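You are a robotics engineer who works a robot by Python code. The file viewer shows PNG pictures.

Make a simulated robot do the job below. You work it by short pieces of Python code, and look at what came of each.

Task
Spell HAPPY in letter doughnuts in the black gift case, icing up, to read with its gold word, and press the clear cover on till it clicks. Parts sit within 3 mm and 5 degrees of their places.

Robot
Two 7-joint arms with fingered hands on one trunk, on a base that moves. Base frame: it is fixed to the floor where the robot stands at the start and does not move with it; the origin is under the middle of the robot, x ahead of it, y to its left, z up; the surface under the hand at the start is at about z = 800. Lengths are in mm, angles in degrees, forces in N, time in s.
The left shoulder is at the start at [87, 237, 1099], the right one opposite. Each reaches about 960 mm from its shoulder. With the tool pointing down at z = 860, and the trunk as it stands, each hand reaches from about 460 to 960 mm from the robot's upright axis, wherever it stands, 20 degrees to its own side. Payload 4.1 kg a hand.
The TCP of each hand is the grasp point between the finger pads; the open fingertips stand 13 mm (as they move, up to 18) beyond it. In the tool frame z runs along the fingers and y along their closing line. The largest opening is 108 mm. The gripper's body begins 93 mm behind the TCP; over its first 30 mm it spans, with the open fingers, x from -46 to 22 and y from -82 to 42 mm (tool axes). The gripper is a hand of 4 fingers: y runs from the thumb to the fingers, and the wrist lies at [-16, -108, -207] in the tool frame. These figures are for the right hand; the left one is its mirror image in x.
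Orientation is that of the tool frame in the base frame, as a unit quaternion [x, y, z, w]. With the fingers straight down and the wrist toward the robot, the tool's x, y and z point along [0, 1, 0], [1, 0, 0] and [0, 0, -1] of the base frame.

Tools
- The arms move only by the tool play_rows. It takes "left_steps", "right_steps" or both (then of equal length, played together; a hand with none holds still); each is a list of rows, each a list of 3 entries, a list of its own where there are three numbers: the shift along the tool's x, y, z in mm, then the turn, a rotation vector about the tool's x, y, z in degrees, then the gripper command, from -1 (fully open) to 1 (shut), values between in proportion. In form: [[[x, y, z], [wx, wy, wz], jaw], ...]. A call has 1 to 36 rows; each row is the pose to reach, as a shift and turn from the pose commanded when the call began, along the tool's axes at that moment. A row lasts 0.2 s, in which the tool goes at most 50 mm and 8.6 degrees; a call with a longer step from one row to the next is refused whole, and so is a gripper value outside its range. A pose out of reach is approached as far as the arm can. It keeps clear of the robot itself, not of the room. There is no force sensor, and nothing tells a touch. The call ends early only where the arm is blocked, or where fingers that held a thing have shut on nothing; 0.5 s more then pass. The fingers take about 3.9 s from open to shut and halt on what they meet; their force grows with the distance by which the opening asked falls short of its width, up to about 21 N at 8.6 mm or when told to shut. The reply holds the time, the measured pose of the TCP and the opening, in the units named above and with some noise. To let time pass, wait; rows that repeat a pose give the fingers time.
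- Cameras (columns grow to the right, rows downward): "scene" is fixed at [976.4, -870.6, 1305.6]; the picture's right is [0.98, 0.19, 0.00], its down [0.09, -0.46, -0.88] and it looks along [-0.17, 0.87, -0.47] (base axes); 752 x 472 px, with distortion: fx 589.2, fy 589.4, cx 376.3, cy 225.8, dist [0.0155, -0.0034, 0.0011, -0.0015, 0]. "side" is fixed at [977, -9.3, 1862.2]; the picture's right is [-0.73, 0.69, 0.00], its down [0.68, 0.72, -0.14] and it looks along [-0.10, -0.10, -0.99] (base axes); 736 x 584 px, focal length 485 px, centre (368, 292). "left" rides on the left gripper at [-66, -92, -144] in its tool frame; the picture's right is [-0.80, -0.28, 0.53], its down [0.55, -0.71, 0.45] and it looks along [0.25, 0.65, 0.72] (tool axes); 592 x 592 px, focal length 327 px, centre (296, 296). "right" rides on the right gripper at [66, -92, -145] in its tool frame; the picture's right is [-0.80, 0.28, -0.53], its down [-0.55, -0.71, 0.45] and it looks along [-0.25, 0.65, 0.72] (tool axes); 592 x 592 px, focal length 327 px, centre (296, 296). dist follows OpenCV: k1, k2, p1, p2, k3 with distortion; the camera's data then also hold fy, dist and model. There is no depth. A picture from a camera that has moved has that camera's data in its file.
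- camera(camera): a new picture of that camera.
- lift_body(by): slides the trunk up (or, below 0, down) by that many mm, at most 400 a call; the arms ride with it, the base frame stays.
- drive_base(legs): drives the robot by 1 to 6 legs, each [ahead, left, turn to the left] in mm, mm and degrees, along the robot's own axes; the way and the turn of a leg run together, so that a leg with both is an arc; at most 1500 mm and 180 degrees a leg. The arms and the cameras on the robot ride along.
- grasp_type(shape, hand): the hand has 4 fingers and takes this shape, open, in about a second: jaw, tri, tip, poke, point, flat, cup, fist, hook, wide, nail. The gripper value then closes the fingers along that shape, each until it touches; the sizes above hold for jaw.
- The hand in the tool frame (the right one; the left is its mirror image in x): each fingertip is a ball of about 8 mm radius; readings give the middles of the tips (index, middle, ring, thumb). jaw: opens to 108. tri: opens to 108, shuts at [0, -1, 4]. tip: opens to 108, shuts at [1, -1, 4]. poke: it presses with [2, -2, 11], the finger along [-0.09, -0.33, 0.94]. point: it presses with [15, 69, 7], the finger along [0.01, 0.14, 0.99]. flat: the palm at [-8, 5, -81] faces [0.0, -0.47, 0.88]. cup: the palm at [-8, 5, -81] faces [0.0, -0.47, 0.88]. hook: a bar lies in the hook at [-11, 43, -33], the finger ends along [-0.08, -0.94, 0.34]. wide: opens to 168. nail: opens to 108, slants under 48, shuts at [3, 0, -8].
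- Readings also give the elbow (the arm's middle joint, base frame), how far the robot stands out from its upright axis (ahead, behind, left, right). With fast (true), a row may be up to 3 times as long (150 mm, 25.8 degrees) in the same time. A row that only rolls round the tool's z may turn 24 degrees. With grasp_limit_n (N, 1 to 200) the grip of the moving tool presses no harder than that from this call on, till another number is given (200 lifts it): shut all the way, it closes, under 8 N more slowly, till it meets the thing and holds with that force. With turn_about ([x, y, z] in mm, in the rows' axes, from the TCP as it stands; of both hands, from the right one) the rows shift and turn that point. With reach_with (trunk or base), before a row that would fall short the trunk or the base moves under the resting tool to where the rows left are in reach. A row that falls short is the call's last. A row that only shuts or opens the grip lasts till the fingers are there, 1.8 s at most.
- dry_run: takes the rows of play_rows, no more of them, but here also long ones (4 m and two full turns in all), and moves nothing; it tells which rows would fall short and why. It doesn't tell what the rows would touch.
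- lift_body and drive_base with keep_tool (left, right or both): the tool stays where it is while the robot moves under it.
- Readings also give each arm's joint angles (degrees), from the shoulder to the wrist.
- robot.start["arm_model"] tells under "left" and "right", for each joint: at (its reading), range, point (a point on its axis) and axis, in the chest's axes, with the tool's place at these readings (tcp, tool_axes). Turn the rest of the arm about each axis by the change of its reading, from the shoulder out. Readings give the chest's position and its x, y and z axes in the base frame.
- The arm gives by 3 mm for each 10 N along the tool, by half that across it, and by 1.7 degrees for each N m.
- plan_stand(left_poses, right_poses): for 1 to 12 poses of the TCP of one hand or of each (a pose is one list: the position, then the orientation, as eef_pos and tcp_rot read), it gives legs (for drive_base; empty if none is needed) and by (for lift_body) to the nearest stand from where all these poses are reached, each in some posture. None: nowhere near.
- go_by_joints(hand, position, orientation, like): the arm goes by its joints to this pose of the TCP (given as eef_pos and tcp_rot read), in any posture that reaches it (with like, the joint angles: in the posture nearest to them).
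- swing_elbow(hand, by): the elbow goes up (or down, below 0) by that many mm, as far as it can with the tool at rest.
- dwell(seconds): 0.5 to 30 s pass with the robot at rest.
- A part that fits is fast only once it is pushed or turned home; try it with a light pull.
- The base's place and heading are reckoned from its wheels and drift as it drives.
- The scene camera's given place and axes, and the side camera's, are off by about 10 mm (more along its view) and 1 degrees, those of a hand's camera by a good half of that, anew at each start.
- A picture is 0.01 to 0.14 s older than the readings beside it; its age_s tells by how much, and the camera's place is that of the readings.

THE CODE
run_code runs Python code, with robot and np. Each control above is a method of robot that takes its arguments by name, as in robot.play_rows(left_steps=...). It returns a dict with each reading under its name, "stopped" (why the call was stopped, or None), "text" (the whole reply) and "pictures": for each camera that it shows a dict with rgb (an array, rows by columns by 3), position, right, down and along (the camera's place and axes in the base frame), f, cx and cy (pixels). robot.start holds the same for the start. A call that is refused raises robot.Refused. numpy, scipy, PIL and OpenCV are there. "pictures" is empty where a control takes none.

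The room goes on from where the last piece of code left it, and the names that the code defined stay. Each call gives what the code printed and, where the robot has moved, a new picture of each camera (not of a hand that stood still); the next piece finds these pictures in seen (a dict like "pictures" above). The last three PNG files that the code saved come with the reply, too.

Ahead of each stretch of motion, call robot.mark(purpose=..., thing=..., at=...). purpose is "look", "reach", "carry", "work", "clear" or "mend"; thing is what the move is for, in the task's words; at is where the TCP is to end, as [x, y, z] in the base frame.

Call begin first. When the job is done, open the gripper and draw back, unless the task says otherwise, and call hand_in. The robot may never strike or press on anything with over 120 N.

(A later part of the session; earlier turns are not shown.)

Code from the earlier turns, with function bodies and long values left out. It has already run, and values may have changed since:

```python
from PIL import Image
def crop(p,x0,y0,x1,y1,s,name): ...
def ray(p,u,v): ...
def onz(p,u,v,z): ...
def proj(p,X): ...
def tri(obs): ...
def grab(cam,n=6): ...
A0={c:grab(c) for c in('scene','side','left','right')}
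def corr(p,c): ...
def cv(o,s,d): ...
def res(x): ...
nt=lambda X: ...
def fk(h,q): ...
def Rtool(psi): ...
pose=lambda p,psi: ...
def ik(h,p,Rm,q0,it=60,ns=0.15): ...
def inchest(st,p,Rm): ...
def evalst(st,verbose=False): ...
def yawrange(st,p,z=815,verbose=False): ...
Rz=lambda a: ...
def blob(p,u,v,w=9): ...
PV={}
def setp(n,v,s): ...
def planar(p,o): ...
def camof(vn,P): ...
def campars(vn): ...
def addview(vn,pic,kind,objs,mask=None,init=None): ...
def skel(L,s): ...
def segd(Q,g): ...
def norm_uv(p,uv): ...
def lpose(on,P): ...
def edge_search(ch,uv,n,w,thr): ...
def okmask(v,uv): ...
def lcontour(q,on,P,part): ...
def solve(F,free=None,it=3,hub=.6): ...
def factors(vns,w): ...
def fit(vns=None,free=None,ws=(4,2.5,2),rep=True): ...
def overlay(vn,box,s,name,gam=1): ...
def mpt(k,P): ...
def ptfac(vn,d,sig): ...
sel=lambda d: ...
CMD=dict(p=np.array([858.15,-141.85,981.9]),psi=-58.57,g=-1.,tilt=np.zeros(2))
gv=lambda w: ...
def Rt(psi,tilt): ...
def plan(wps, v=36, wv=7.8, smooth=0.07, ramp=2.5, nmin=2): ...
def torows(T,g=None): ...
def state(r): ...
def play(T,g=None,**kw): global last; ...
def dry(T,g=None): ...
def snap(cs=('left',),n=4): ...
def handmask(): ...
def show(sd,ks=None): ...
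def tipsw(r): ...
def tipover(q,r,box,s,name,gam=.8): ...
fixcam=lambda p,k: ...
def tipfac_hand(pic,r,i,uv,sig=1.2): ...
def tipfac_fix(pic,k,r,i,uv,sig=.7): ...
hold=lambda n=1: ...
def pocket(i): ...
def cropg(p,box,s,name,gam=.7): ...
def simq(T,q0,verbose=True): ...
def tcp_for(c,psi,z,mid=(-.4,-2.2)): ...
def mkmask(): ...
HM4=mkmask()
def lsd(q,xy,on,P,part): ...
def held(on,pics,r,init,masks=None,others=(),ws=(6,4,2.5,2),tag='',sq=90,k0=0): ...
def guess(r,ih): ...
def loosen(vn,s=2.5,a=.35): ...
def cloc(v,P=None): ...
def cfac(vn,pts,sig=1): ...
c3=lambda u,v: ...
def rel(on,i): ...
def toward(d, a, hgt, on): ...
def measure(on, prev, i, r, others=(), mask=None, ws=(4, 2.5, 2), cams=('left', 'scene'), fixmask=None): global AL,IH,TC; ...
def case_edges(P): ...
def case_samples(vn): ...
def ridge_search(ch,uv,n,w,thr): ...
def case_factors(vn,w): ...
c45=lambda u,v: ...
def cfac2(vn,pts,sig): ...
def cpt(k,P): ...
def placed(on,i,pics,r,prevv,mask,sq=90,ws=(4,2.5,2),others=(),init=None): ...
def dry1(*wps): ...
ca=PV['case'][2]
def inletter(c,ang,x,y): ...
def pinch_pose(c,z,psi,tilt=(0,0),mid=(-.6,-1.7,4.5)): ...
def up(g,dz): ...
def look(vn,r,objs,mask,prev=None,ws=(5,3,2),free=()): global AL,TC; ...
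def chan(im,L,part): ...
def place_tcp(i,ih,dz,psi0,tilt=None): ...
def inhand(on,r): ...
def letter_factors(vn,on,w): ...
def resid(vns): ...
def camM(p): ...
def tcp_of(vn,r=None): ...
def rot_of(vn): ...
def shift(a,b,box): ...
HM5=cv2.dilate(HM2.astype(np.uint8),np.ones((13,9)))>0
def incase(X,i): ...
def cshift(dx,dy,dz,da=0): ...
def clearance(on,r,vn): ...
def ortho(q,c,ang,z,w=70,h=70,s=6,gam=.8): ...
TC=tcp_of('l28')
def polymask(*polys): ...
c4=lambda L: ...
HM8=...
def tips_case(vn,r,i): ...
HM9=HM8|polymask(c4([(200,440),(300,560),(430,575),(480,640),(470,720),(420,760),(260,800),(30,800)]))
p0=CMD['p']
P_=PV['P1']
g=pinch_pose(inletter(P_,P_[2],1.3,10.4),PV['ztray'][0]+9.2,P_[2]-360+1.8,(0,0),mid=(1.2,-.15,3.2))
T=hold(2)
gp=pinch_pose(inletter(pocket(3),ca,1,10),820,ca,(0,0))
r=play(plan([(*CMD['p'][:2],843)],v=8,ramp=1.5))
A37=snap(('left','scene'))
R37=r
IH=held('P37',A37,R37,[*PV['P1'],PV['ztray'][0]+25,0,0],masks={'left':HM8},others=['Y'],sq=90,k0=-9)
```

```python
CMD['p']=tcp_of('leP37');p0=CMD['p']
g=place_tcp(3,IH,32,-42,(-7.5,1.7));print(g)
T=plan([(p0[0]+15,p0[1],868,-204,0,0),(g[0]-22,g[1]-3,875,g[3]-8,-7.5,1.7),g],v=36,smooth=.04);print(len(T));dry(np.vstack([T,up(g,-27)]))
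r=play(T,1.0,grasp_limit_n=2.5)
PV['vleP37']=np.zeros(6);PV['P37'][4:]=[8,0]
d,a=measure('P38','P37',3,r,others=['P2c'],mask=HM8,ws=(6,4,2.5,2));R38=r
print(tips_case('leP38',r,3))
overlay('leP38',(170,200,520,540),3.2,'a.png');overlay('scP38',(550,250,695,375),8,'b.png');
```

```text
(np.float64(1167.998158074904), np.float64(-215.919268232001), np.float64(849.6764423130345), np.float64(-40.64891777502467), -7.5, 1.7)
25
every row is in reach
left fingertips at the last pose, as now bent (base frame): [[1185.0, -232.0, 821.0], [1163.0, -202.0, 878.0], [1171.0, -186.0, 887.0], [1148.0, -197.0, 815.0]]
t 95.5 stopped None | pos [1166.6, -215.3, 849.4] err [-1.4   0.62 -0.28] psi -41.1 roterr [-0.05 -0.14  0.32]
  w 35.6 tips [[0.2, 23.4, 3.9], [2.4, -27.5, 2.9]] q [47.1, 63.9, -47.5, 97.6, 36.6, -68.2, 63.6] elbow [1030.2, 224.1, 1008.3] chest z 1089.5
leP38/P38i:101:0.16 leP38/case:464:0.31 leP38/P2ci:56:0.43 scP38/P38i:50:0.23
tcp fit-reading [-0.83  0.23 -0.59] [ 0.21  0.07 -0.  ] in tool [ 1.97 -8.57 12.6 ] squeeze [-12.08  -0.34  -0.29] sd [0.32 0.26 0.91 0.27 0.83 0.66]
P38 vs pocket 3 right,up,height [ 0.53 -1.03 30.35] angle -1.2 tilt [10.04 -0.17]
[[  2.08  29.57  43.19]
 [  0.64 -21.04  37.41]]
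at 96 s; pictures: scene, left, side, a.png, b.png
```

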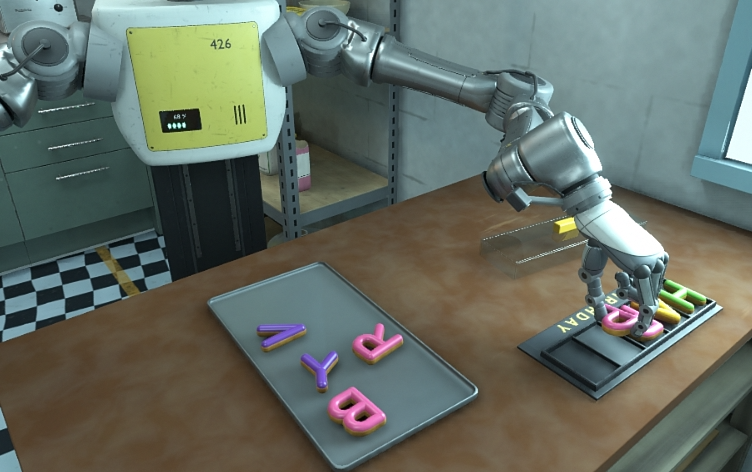

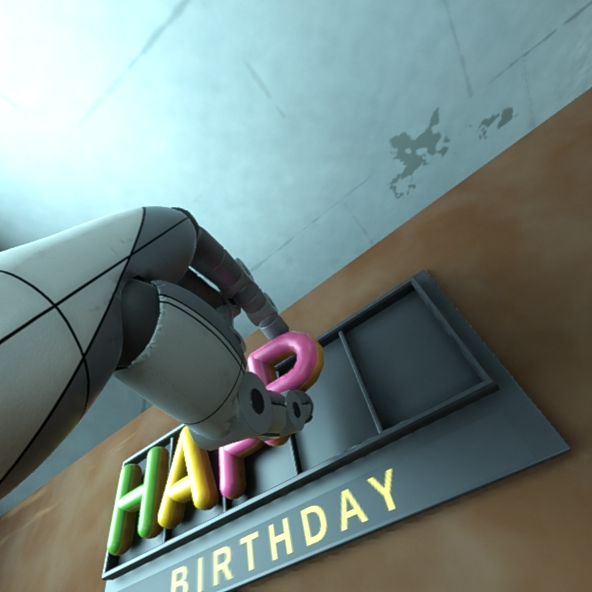

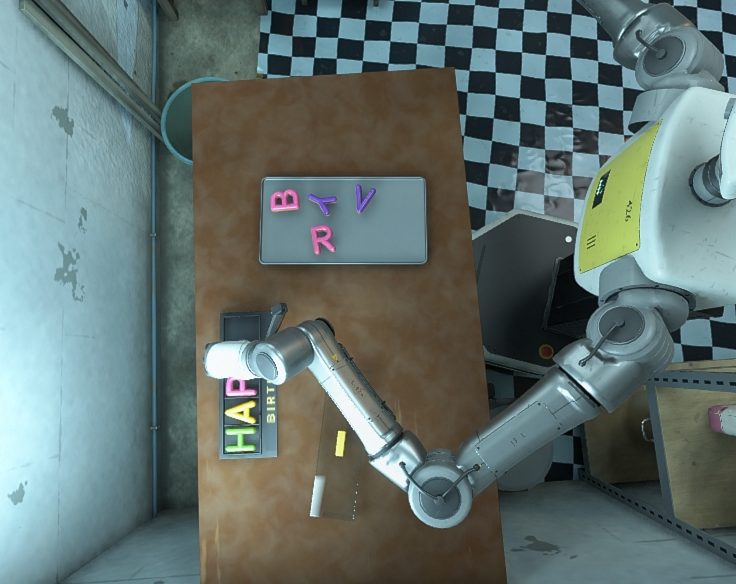

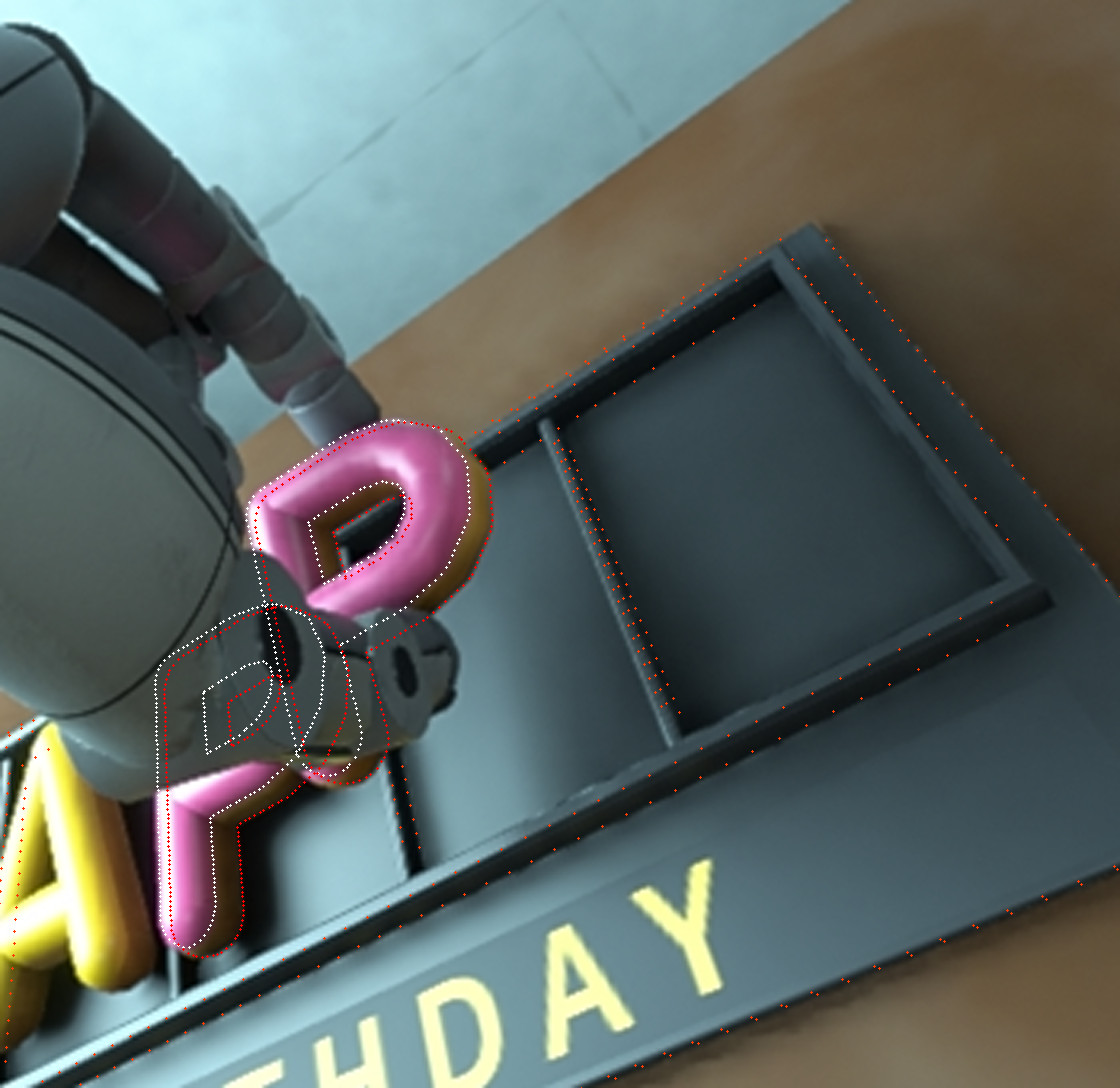

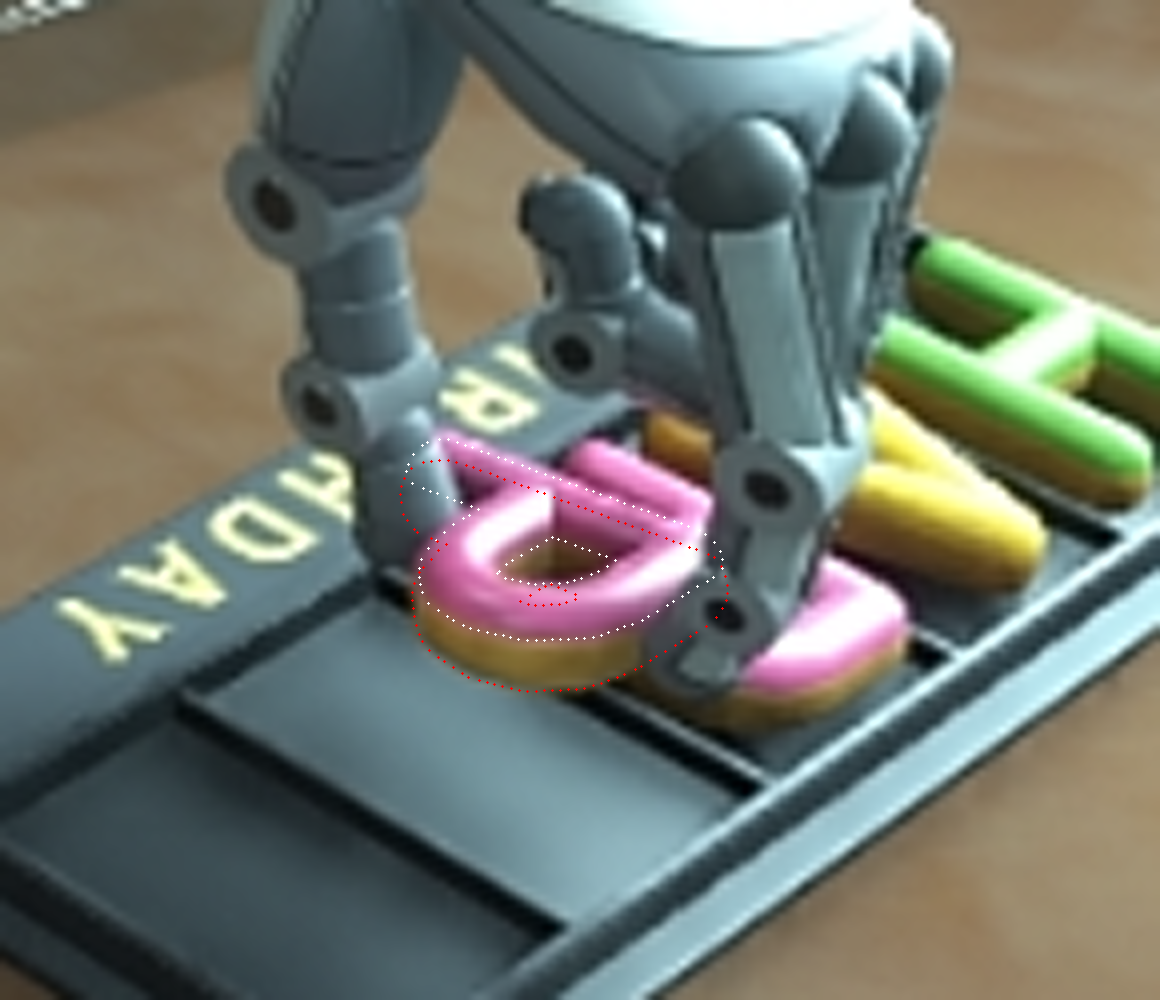

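```python
CMD['p']=tcp_of('leP38')
g=cshift(-.6,3.3,-25,1.0)
r=play(plan([up(g,15),g],v=9,ramp=1.6))
d,a=measure('P39','P38',3,r,others=['P2c'],mask=HM8,ws=(4,2.5,2));R39=r
print(tips_case('leP39',r,3))
overlay('leP39',(170,200,520,540),3.2,'a.png');overlay('scP39',(550,250,695,375),8,'b.png');
```

```text
t 97.0 stopped None | pos [1167.1, -216.7, 823.6] err [-1.52  0.14 -0.21] psi -40.1 roterr [ 0.04 -0.15  0.29]
  w 35.1 tips [[0.2, 23.4, 3.9], [2.4, -27.5, 2.9]] q [46.0, 62.3, -49.0, 95.6, 34.0, -66.7, 65.6] elbow [1029.0, 220.0, 995.2] chest z 1090.4
leP39/P39i:96:0.14 leP39/case:446:0.43 leP39/P2ci:44:0.37 scP39/P39i:52:0.23
tcp fit-reading [ 0.24 -0.62 -0.11] [0.06 0.17 0.04] in tool [ 2.03 -8.58 12.74] squeeze [-11.98  -0.2   -0.46] sd [0.32 0.24 0.82 0.27 0.81 0.65]
P39 vs pocket 3 right,up,height [1.21 1.59 4.91] angle 0.1 tilt [10.22 -0.04]
[[  2.21  32.22  17.76]
 [  1.82 -18.44  12.21]]
at 97 s; pictures: scene, left, side, a.png, b.png
```

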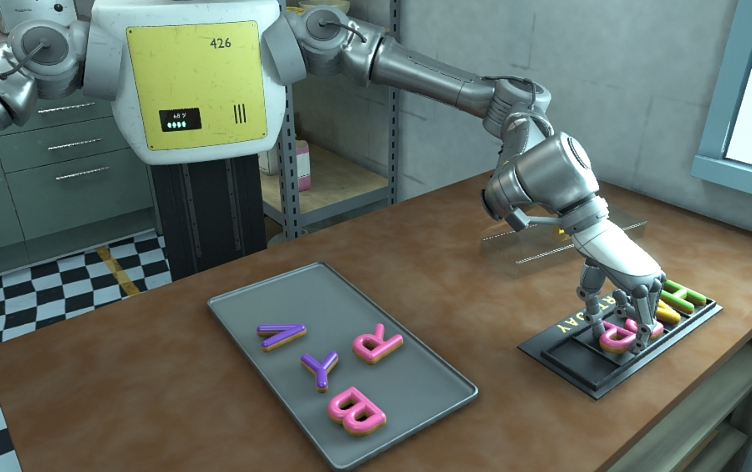

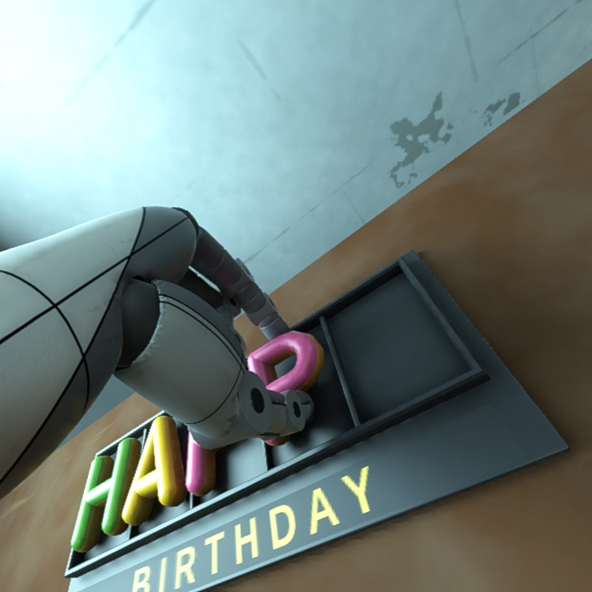

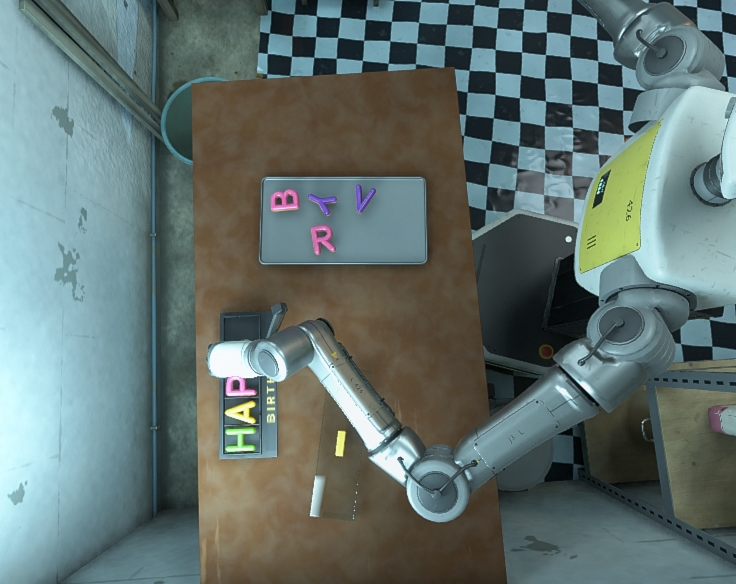

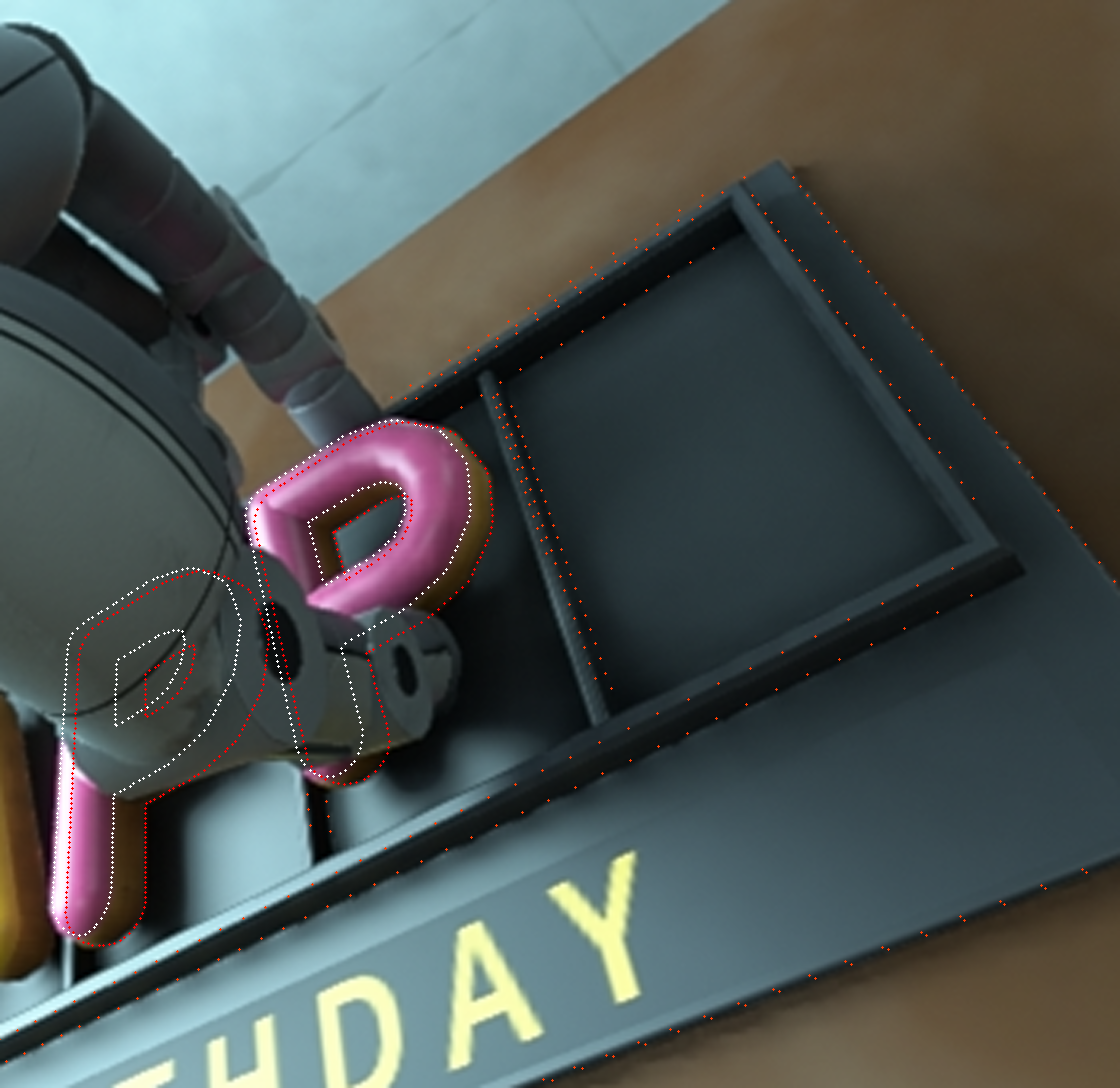

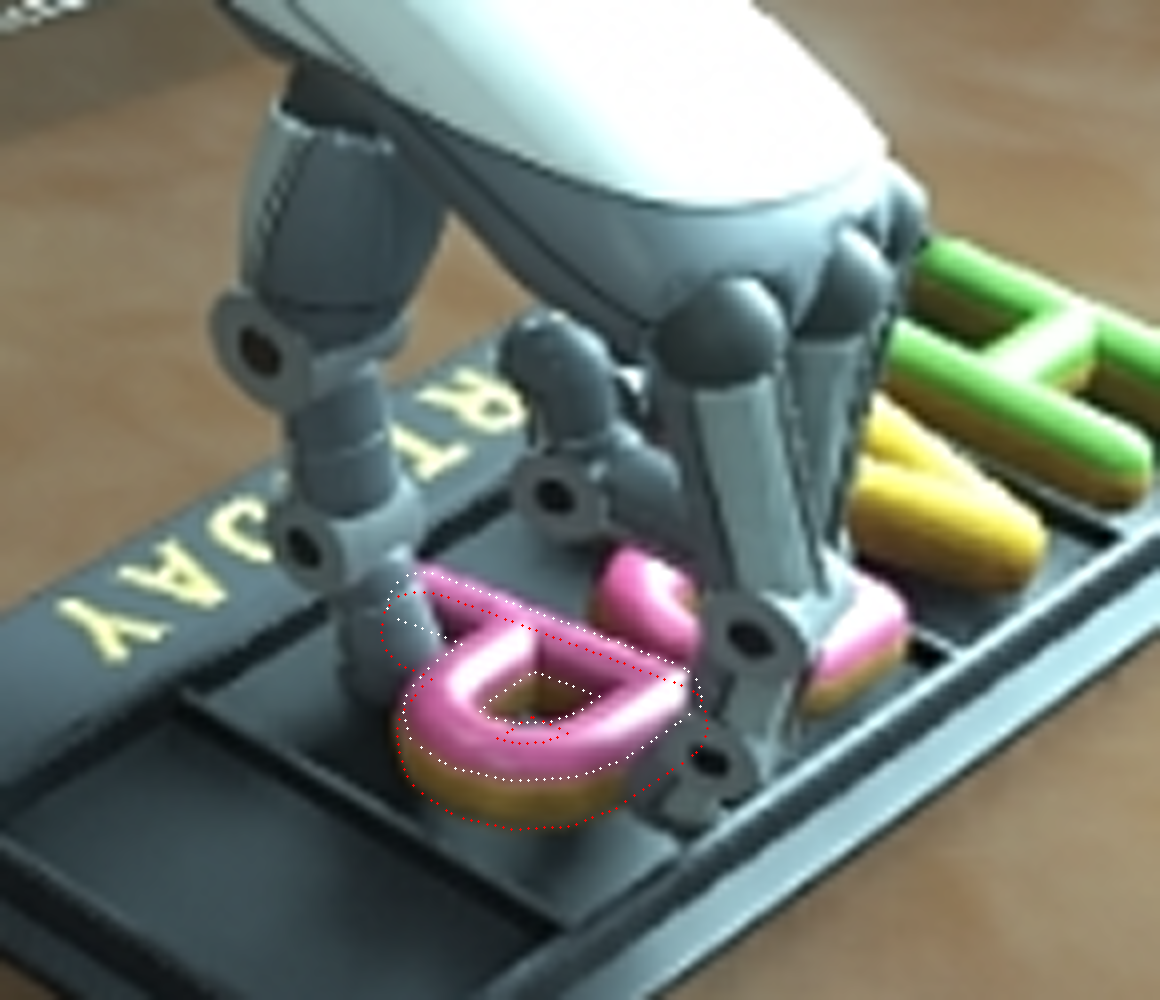

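```python
r=play(plan([cshift(-1.0,.5,.5)],v=3,ramp=1,nmin=1))
robot.mark(purpose='clear',thing='letter doughnut P',at=[round(CMD['p'][0]),round(CMD['p'][1]),850])
r=play(hold(),gv(50))
A40=snap(('left','scene'));R40=r
d,a=placed('P1c',3,A40,r,'vleP39',HM9,sq=90,others=['P2c'],ws=(6,4,2.5,2))
clearance('P1c',r,'leP1c')
overlay('leP1c',(170,200,520,540),3.2,'a.png');overlay('scP1c',(550,250,695,375),8,'b.png');
```

```text
t 97.7 stopped None | pos [1169.6, -216.2, 824.2] err [-0.06  0.23 -0.11] psi -40.1 roterr [ 0.04 -0.15  0.29]
  w 34.3 tips [[0.2, 23.4, 3.9], [2.4, -27.5, 2.9]] q [46.0, 62.3, -49.0, 95.4, 34.1, -66.6, 65.4] elbow [1029.0, 220.0, 995.2] chest z 1090.4
t 99.2 stopped None | pos [1169.5, -216.2, 824.3] err [-0.16  0.23 -0.01] psi -40.1 roterr [ 0.04 -0.15  0.29]
  w 49.3 tips [[1.0, 32.3, 4.1], [2.5, -33.9, 3.7]] q [46.0, 62.3, -49.0, 95.4, 34.1, -66.6, 65.4] elbow [1027.4, 216.5, 997.2] chest z 1090.4
leP1c/P1ci:122:0.26 leP1c/case:450:0.38 leP1c/P2ci:40:0.40 scP1c/P1ci:64:0.25
size change % [-0.49 -0.   -0.26] sd [0.19 0.18 0.81]
P1c vs pocket 3 right,up,height [-0.27 -0.12  0.45] angle -1.8 tilt []
tips in letter [[-1.4, 42.2, 18.8], [1.5, -23.5, 10.7]] room [2.84 3.05]
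at 99 s; pictures: scene, left, side, a.png, b.png
```

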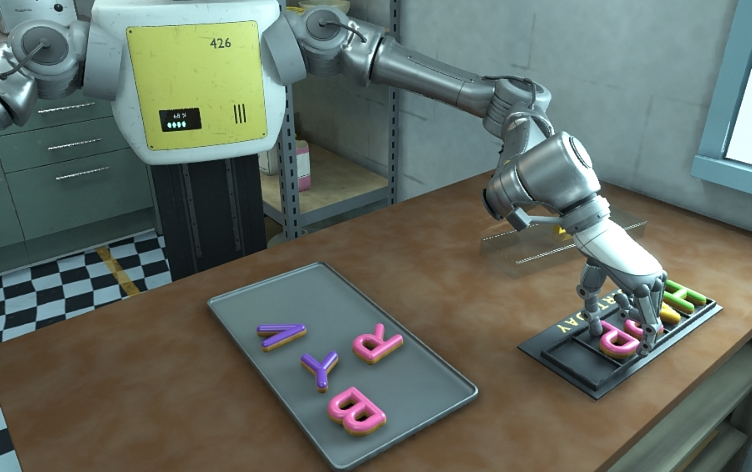

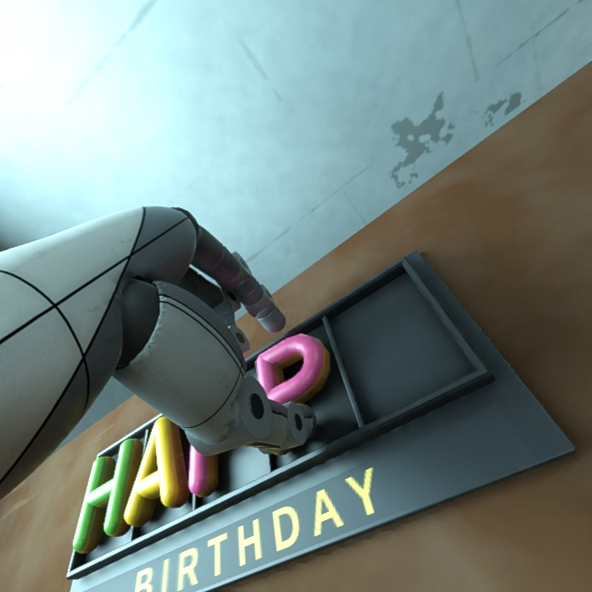

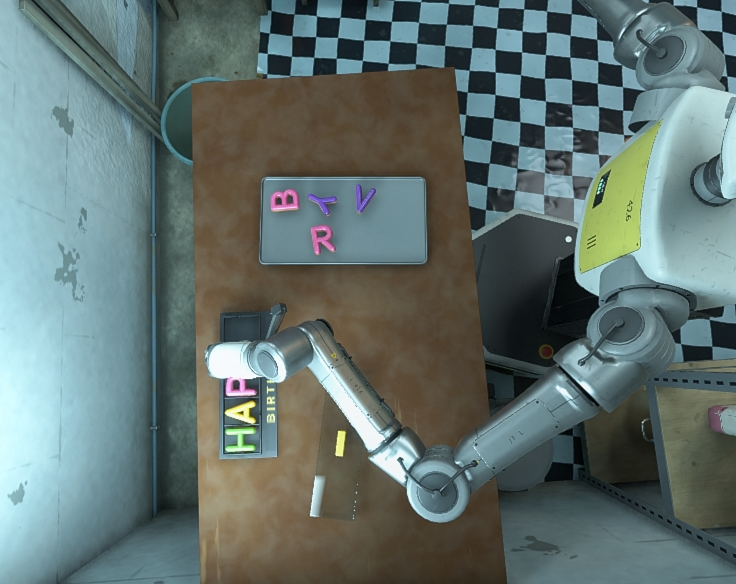

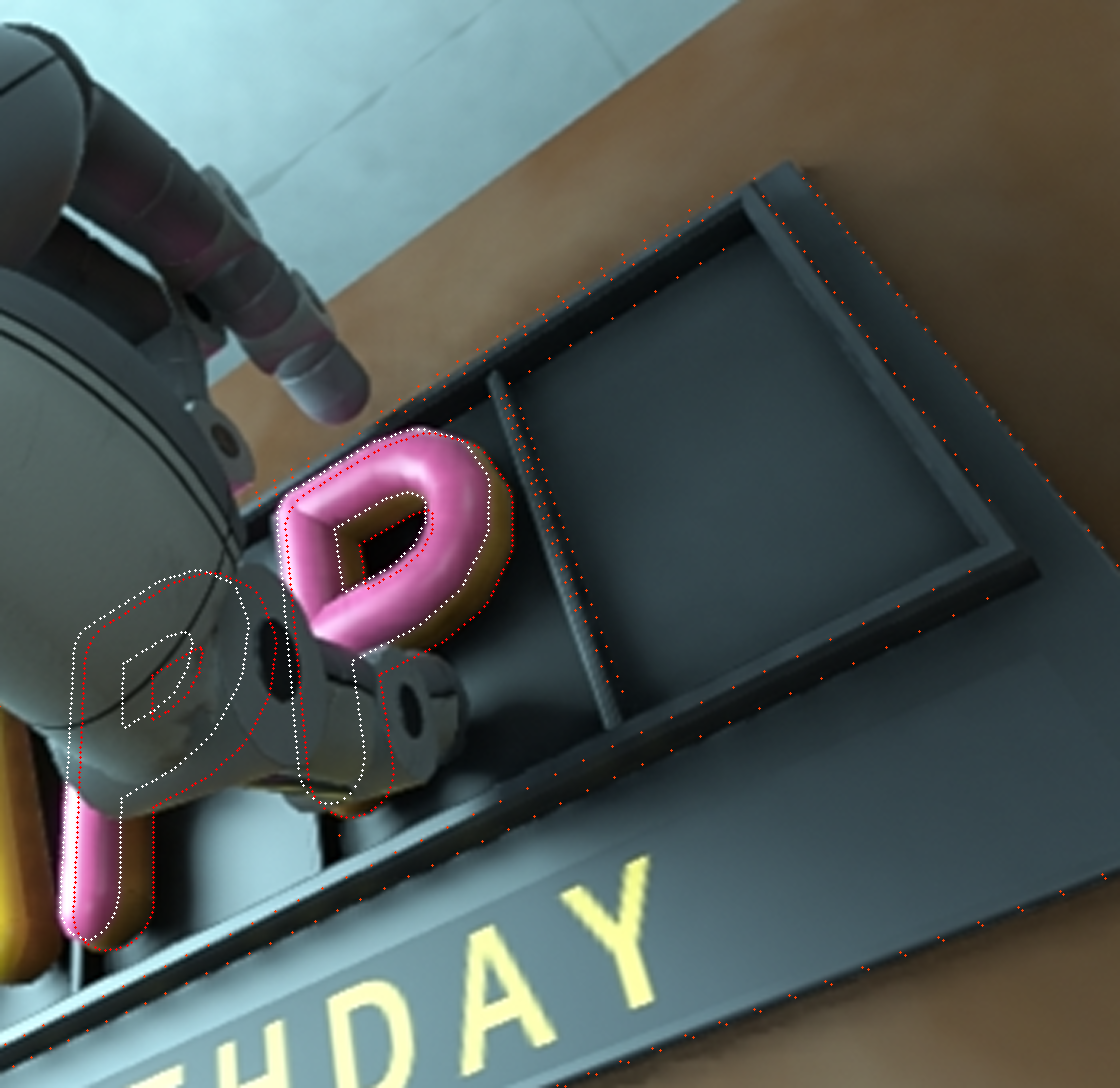

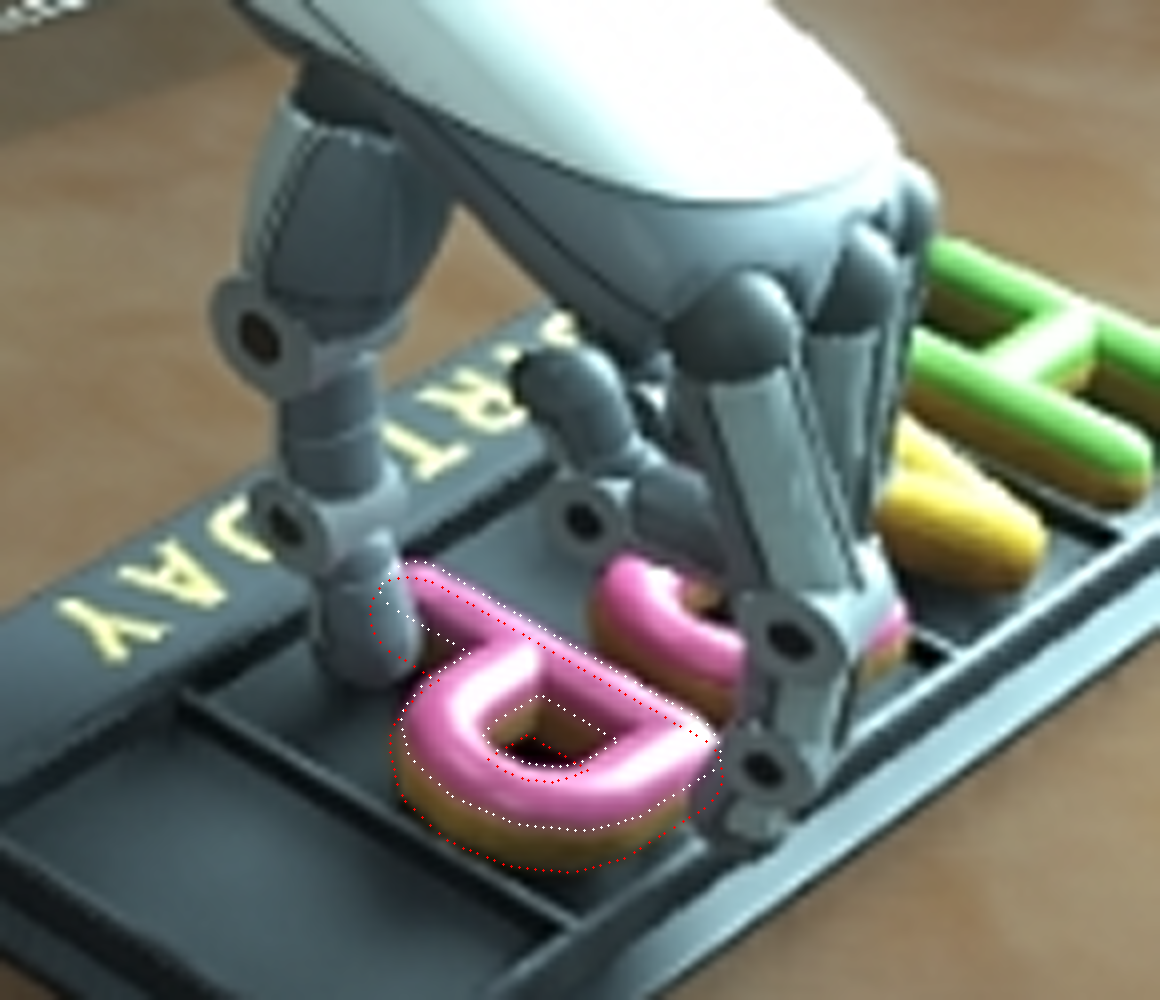

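```python
Y_=PV['Y'];SI=grab('side',3)
Image.fromarray(np.hstack([ortho(fixcam(SI,'side'),Y_,Y_[2],813,s=4),ortho(camof('l3',PV),Y_,Y_[2],813,s=4)])).save('a.png')
CMD['p']=tcp_of('leP1c');p0=CMD['p'];print(p0)
g=pinch_pose(inletter(Y_,Y_[2],0,-9.5),PV['ztray'][0]+8.7,Y_[2]-89,(0,0),mid=(0,-1.3,4.1))
T=plan([(p0[0],p0[1],850),(p0[0]-30,p0[1]-10,878,-35,-6,1.5),(g[0]+35,g[1]+10,882,g[3]-6,0,0),up(g,32)],v=38,smooth=.05);print(len(T));dry(np.vstack([T,g]))
print(simq(np.vstack([T,g]),last['left_joint angles'])[::-4][::-1].round(0))
```

```text
[1169.06 -216.96  824.05]
14
every row is in reach
left fingertips at the last pose, as now bent (base frame): [[842.0, -337.0, 816.0], [804.0, -339.0, 871.0], [796.0, -325.0, 880.0], [779.0, -357.0, 817.0]]
[[  51.   60.  -49.   99.   36.  -80.   71. 1029.  190. 1011.    0.]
 [  60.   42.  -52.  100.   33. -111.   98.  981.   71.  987.    0.]
 [  78.   30.  -70.   91.   59. -115.  138.  916.  -37. 1060.   41.]
 [  83.   22.  -82.   83.   71. -113.  154.  870.  -74. 1070.    0.]]
at 99 s; pictures: scene, side, a.png
```

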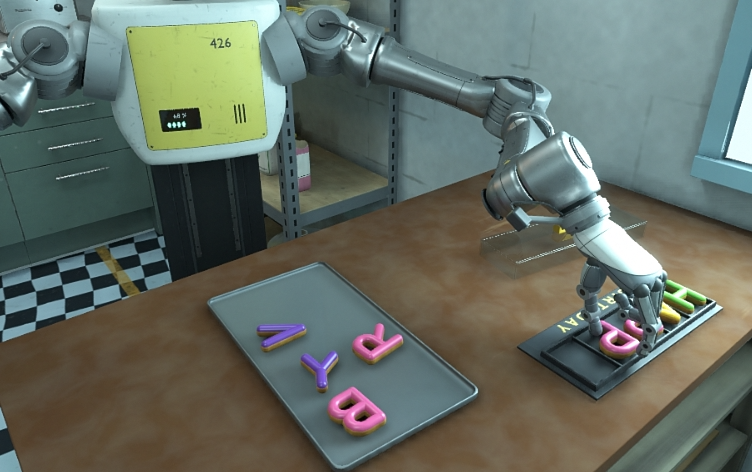

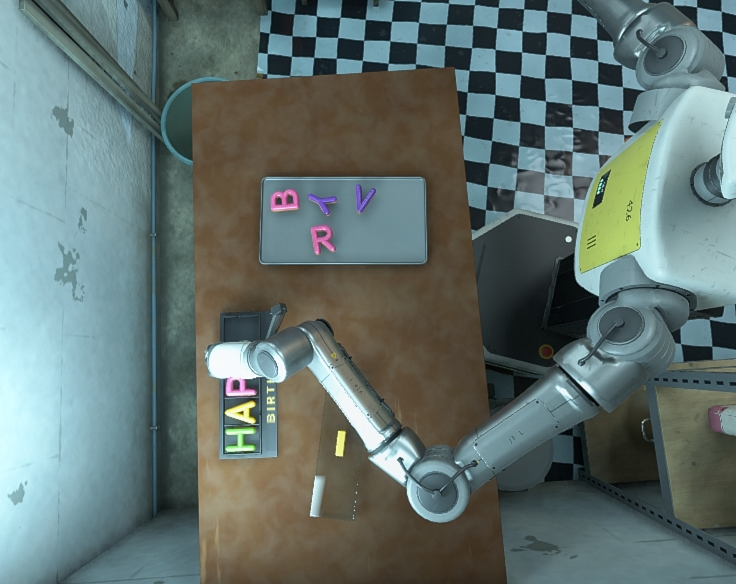

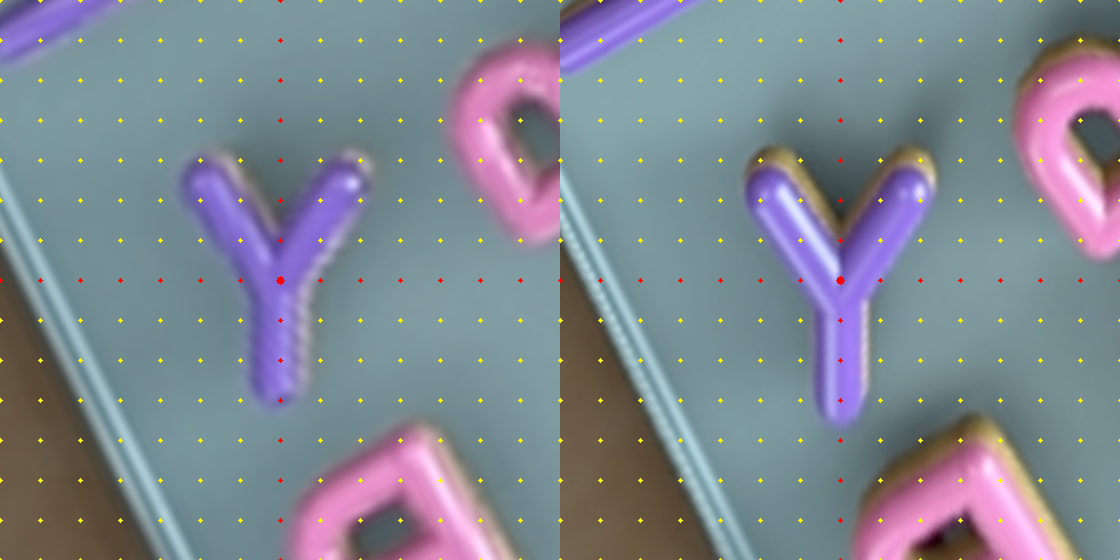

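```python
def rise_then(zs,wps,**kw):
    T0=hold(len(zs));T0[:,2]+=zs;sv=CMD['p'].copy();CMD['p']=T0[-1,:3].copy()
    T1=plan(wps,**kw);CMD['p']=sv;return T0,T1
T0,T1=rise_then([3,10,20,28],[(p0[0]-20,p0[1]-7,878,-36,-6,1.5),(g[0]+35,g[1]+10,882,g[3]-6,0,0),up(g,32)],v=38,smooth=.05,ramp=2.2)
robot.mark(purpose='reach',thing='letter doughnut Y',at=[round(v) for v in g[:3]])
r=play(np.vstack([T0,T1]),[CMD['g']]*len(T0)+[gv(26)]*len(T1))
look('l41',r,['Y'],HM5);R41=r
A41=AL;A41['side']=grab('side',6)
overlay('l41',(100,200,592,592),2.4,'a.png');tipover(fixcam(AL['scene'],'scene'),r,(270,300,380,410),8,'b.png');
clearance('Y',r,'l41')
CL=['Hc','Ac','P2c','P1c']
addview('sc41',A41['scene'],'scene',CL);addview('si41',A41['side'],'side',CL)
sv={k:PV[k].copy() for k in CL}
setp('qP1c',[0,0,0],[.5,.5,.3]);fit(['sc41','si41'],CL,ws=(2,2))
for i,k in enumerate(CL): rel(k,i)
print('case shift px',shift(A0['scene'],A41['scene'],(510,340,600,405)))
```

```text
t 103.8 stopped None | pos [812.2, -345.9, 851.6] err [1.35 3.14 1.41] psi 20.2 roterr [0.07 0.09 0.18]
  w 25.1 tips [[-0.3, 21.0, 3.7], [0.1, -21.1, 2.7]] q [90.6, 25.2, -87.2, 86.5, 79.3, -110.1, 156.2] elbow [874.1, -73.0, 1124.9] chest z 1089.4
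l41/Yi:46:0.28
tcp fit [ 811.74 -348.51  851.31] fit-reading [-0.46 -2.61 -0.29] sd [0.72 0.71 1.26 0.19 0.19 0.19]
tips in letter [[23.3, -9.2, 42.2], [-18.8, -9.5, 43.2]] room [8.82 3.38]
sc41/Hci:84:0.24 sc41/Aci:54:0.69 sc41/P2ci:70:0.20 sc41/P1ci:71:0.15 si41/Hci:103:0.61 si41/Aci:57:0.66 si41/P2ci:94:0.63 si41/P1ci:92:0.48
Hc vs pocket 0 right,up,height [-0.84  0.97  0.45] angle -0.1 tilt []
Ac vs pocket 1 right,up,height [-2.21  0.26  0.45] angle -1.2 tilt []
P2c vs pocket 2 right,up,height [-1.07 -0.63  0.45] angle 0.1 tilt []
P1c vs pocket 3 right,up,height [-0.49  0.21  0.45] angle -1.1 tilt []
case shift px (array([-0.15, -0.17], dtype=float32), 0.967)
at 104 s; pictures: scene, left, side, a.png, b.png
```

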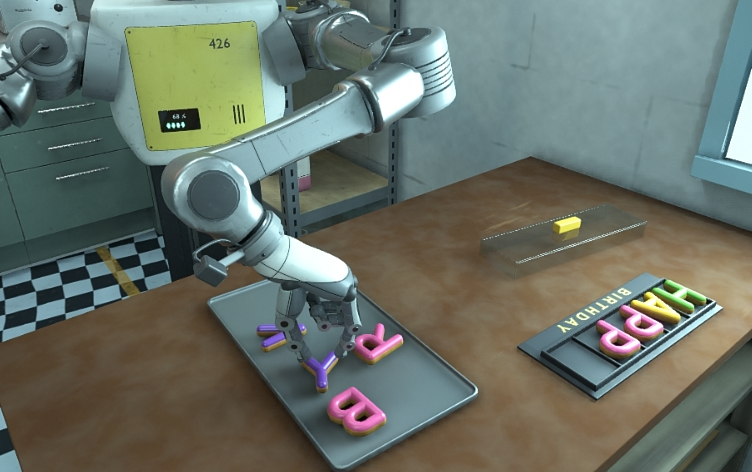

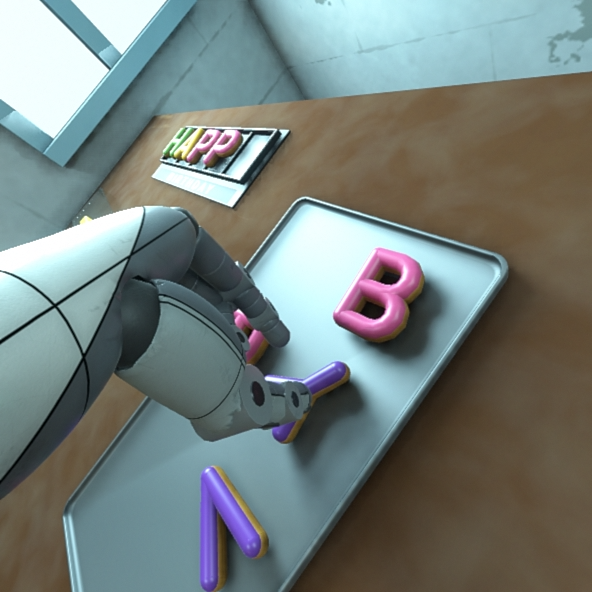

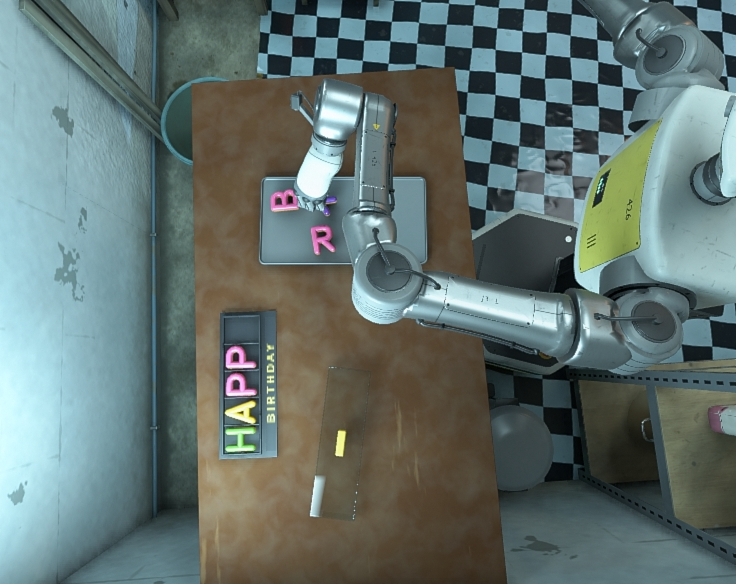

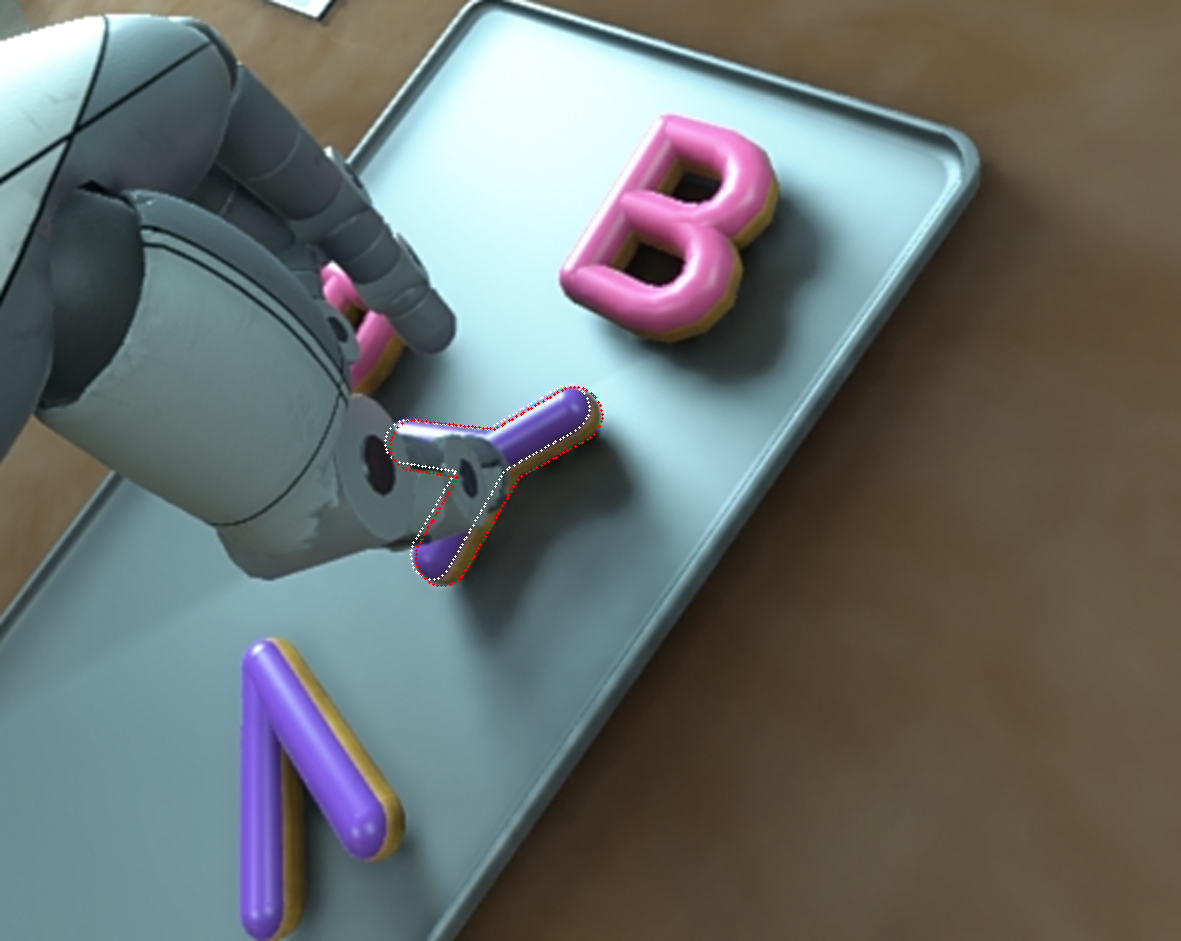

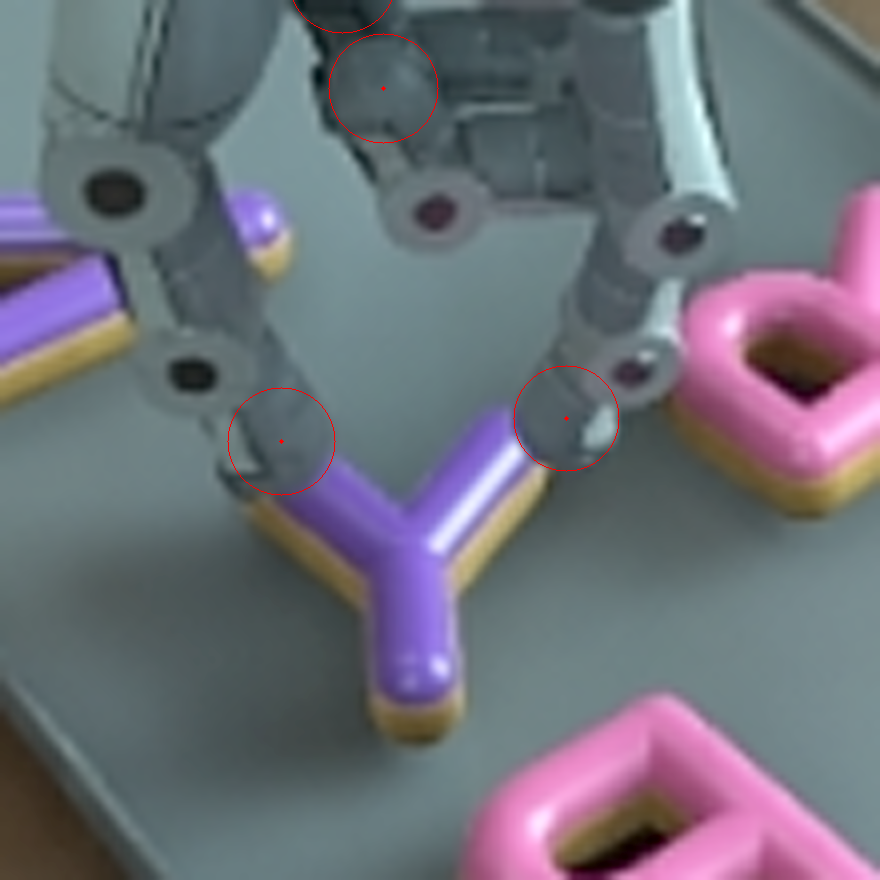

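```python
for k in CL: PV[k]=sv[k]
CMD['p']=TC.copy()+[0,.5,0]
g=pinch_pose(inletter(Y_,Y_[2],-.3,-9.5),PV['ztray'][0]+8.5,Y_[2]-89,(0,0),mid=(-.3,-1.3,4.1))
r=play(plan([up(g,19),g],v=10,ramp=1.8))
look('l42',r,['Y'],HM5);clearance('Y',r,'l42')
r=play(hold(),1.0,grasp_limit_n=3)
gp=pinch_pose(inletter(pocket(4),ca,0,-9.5),814,ca-89,(0,0))
robot.mark(purpose='carry',thing='letter doughnut Y',at=[round(v) for v in gp[:3]])
r=play(plan([(*CMD['p'][:2],843)],v=8,ramp=1.5))
A43=snap(('left','scene'));R43=r
IH=held('Y43',A43,R43,[*PV['Y'],PV['ztray'][0]+25,0,0],masks={'left':HM4},sq=0,k0=-9)
overlay('leY43',(200,260,420,480),4,'a.png');overlay('scY43',(270,300,380,410),8,'b.png');
```

```text
t 105.3 stopped None | pos [811.7, -348.0, 818.2] err [1.24 0.86 0.21] psi 20.2 roterr [0.07 0.09 0.18]
  w 25.1 tips [[-0.3, 21.0, 3.7], [0.1, -21.1, 2.7]] q [93.1, 23.5, -95.6, 85.1, 82.8, -102.4, 157.7] elbow [866.7, -82.5, 1133.3] chest z 1089.5
l42/Yi:27:0.25
tcp fit [ 809.51 -350.51  819.63] fit-reading [-2.19 -2.51  1.43] sd [0.63 0.68 1.83 0.19 0.19 0.19]
tips in letter [[20.6, -10.4, 10.5], [-21.5, -10.7, 11.5]] room [6.05 6.15]
t 106.6 stopped None | pos [811.6, -348.1, 818.3] err [1.14 0.76 0.31] psi 20.2 roterr [0.07 0.09 0.18]
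  w 7.4 tips [[-1.1, 10.8, 5.6], [0.2, -14.4, 2.9]] q [93.1, 23.5, -95.6, 85.1, 82.8, -102.4, 157.7] elbow [866.7, -82.5, 1133.3] chest z 1089.5
t 108.1 stopped None | pos [809.1, -347.9, 842.7] err [-1.36  0.96 -0.3 ] psi 20.2 roterr [0.07 0.09 0.18]
  w 6.7 tips [[-1.2, 11.1, 5.2], [-0.6, -13.8, 4.2]] q [97.4, 24.2, -97.8, 86.0, 87.0, -101.0, 157.5] elbow [857.2, -81.8, 1159.4] chest z 1090.6
leY43/Y43i:23:0.40 scY43/Y43i:62:0.17
Y43 [ 806.66 -341.43  109.82  830.25   -1.3    -1.49] [0.63 1.05 0.57 1.   1.2  2.2 ] squeeze % [-13.61  -0.78  -2.3 ] 
 tcp [ 809.44 -350.44  843.6 ] in tool: bottom centre [ 9.39  0.51 13.36] up [ 0.02 -0.03 -1.  ] ydir [1.   0.01 0.02]
at 108 s; pictures: scene, left, side, a.png, b.png
```

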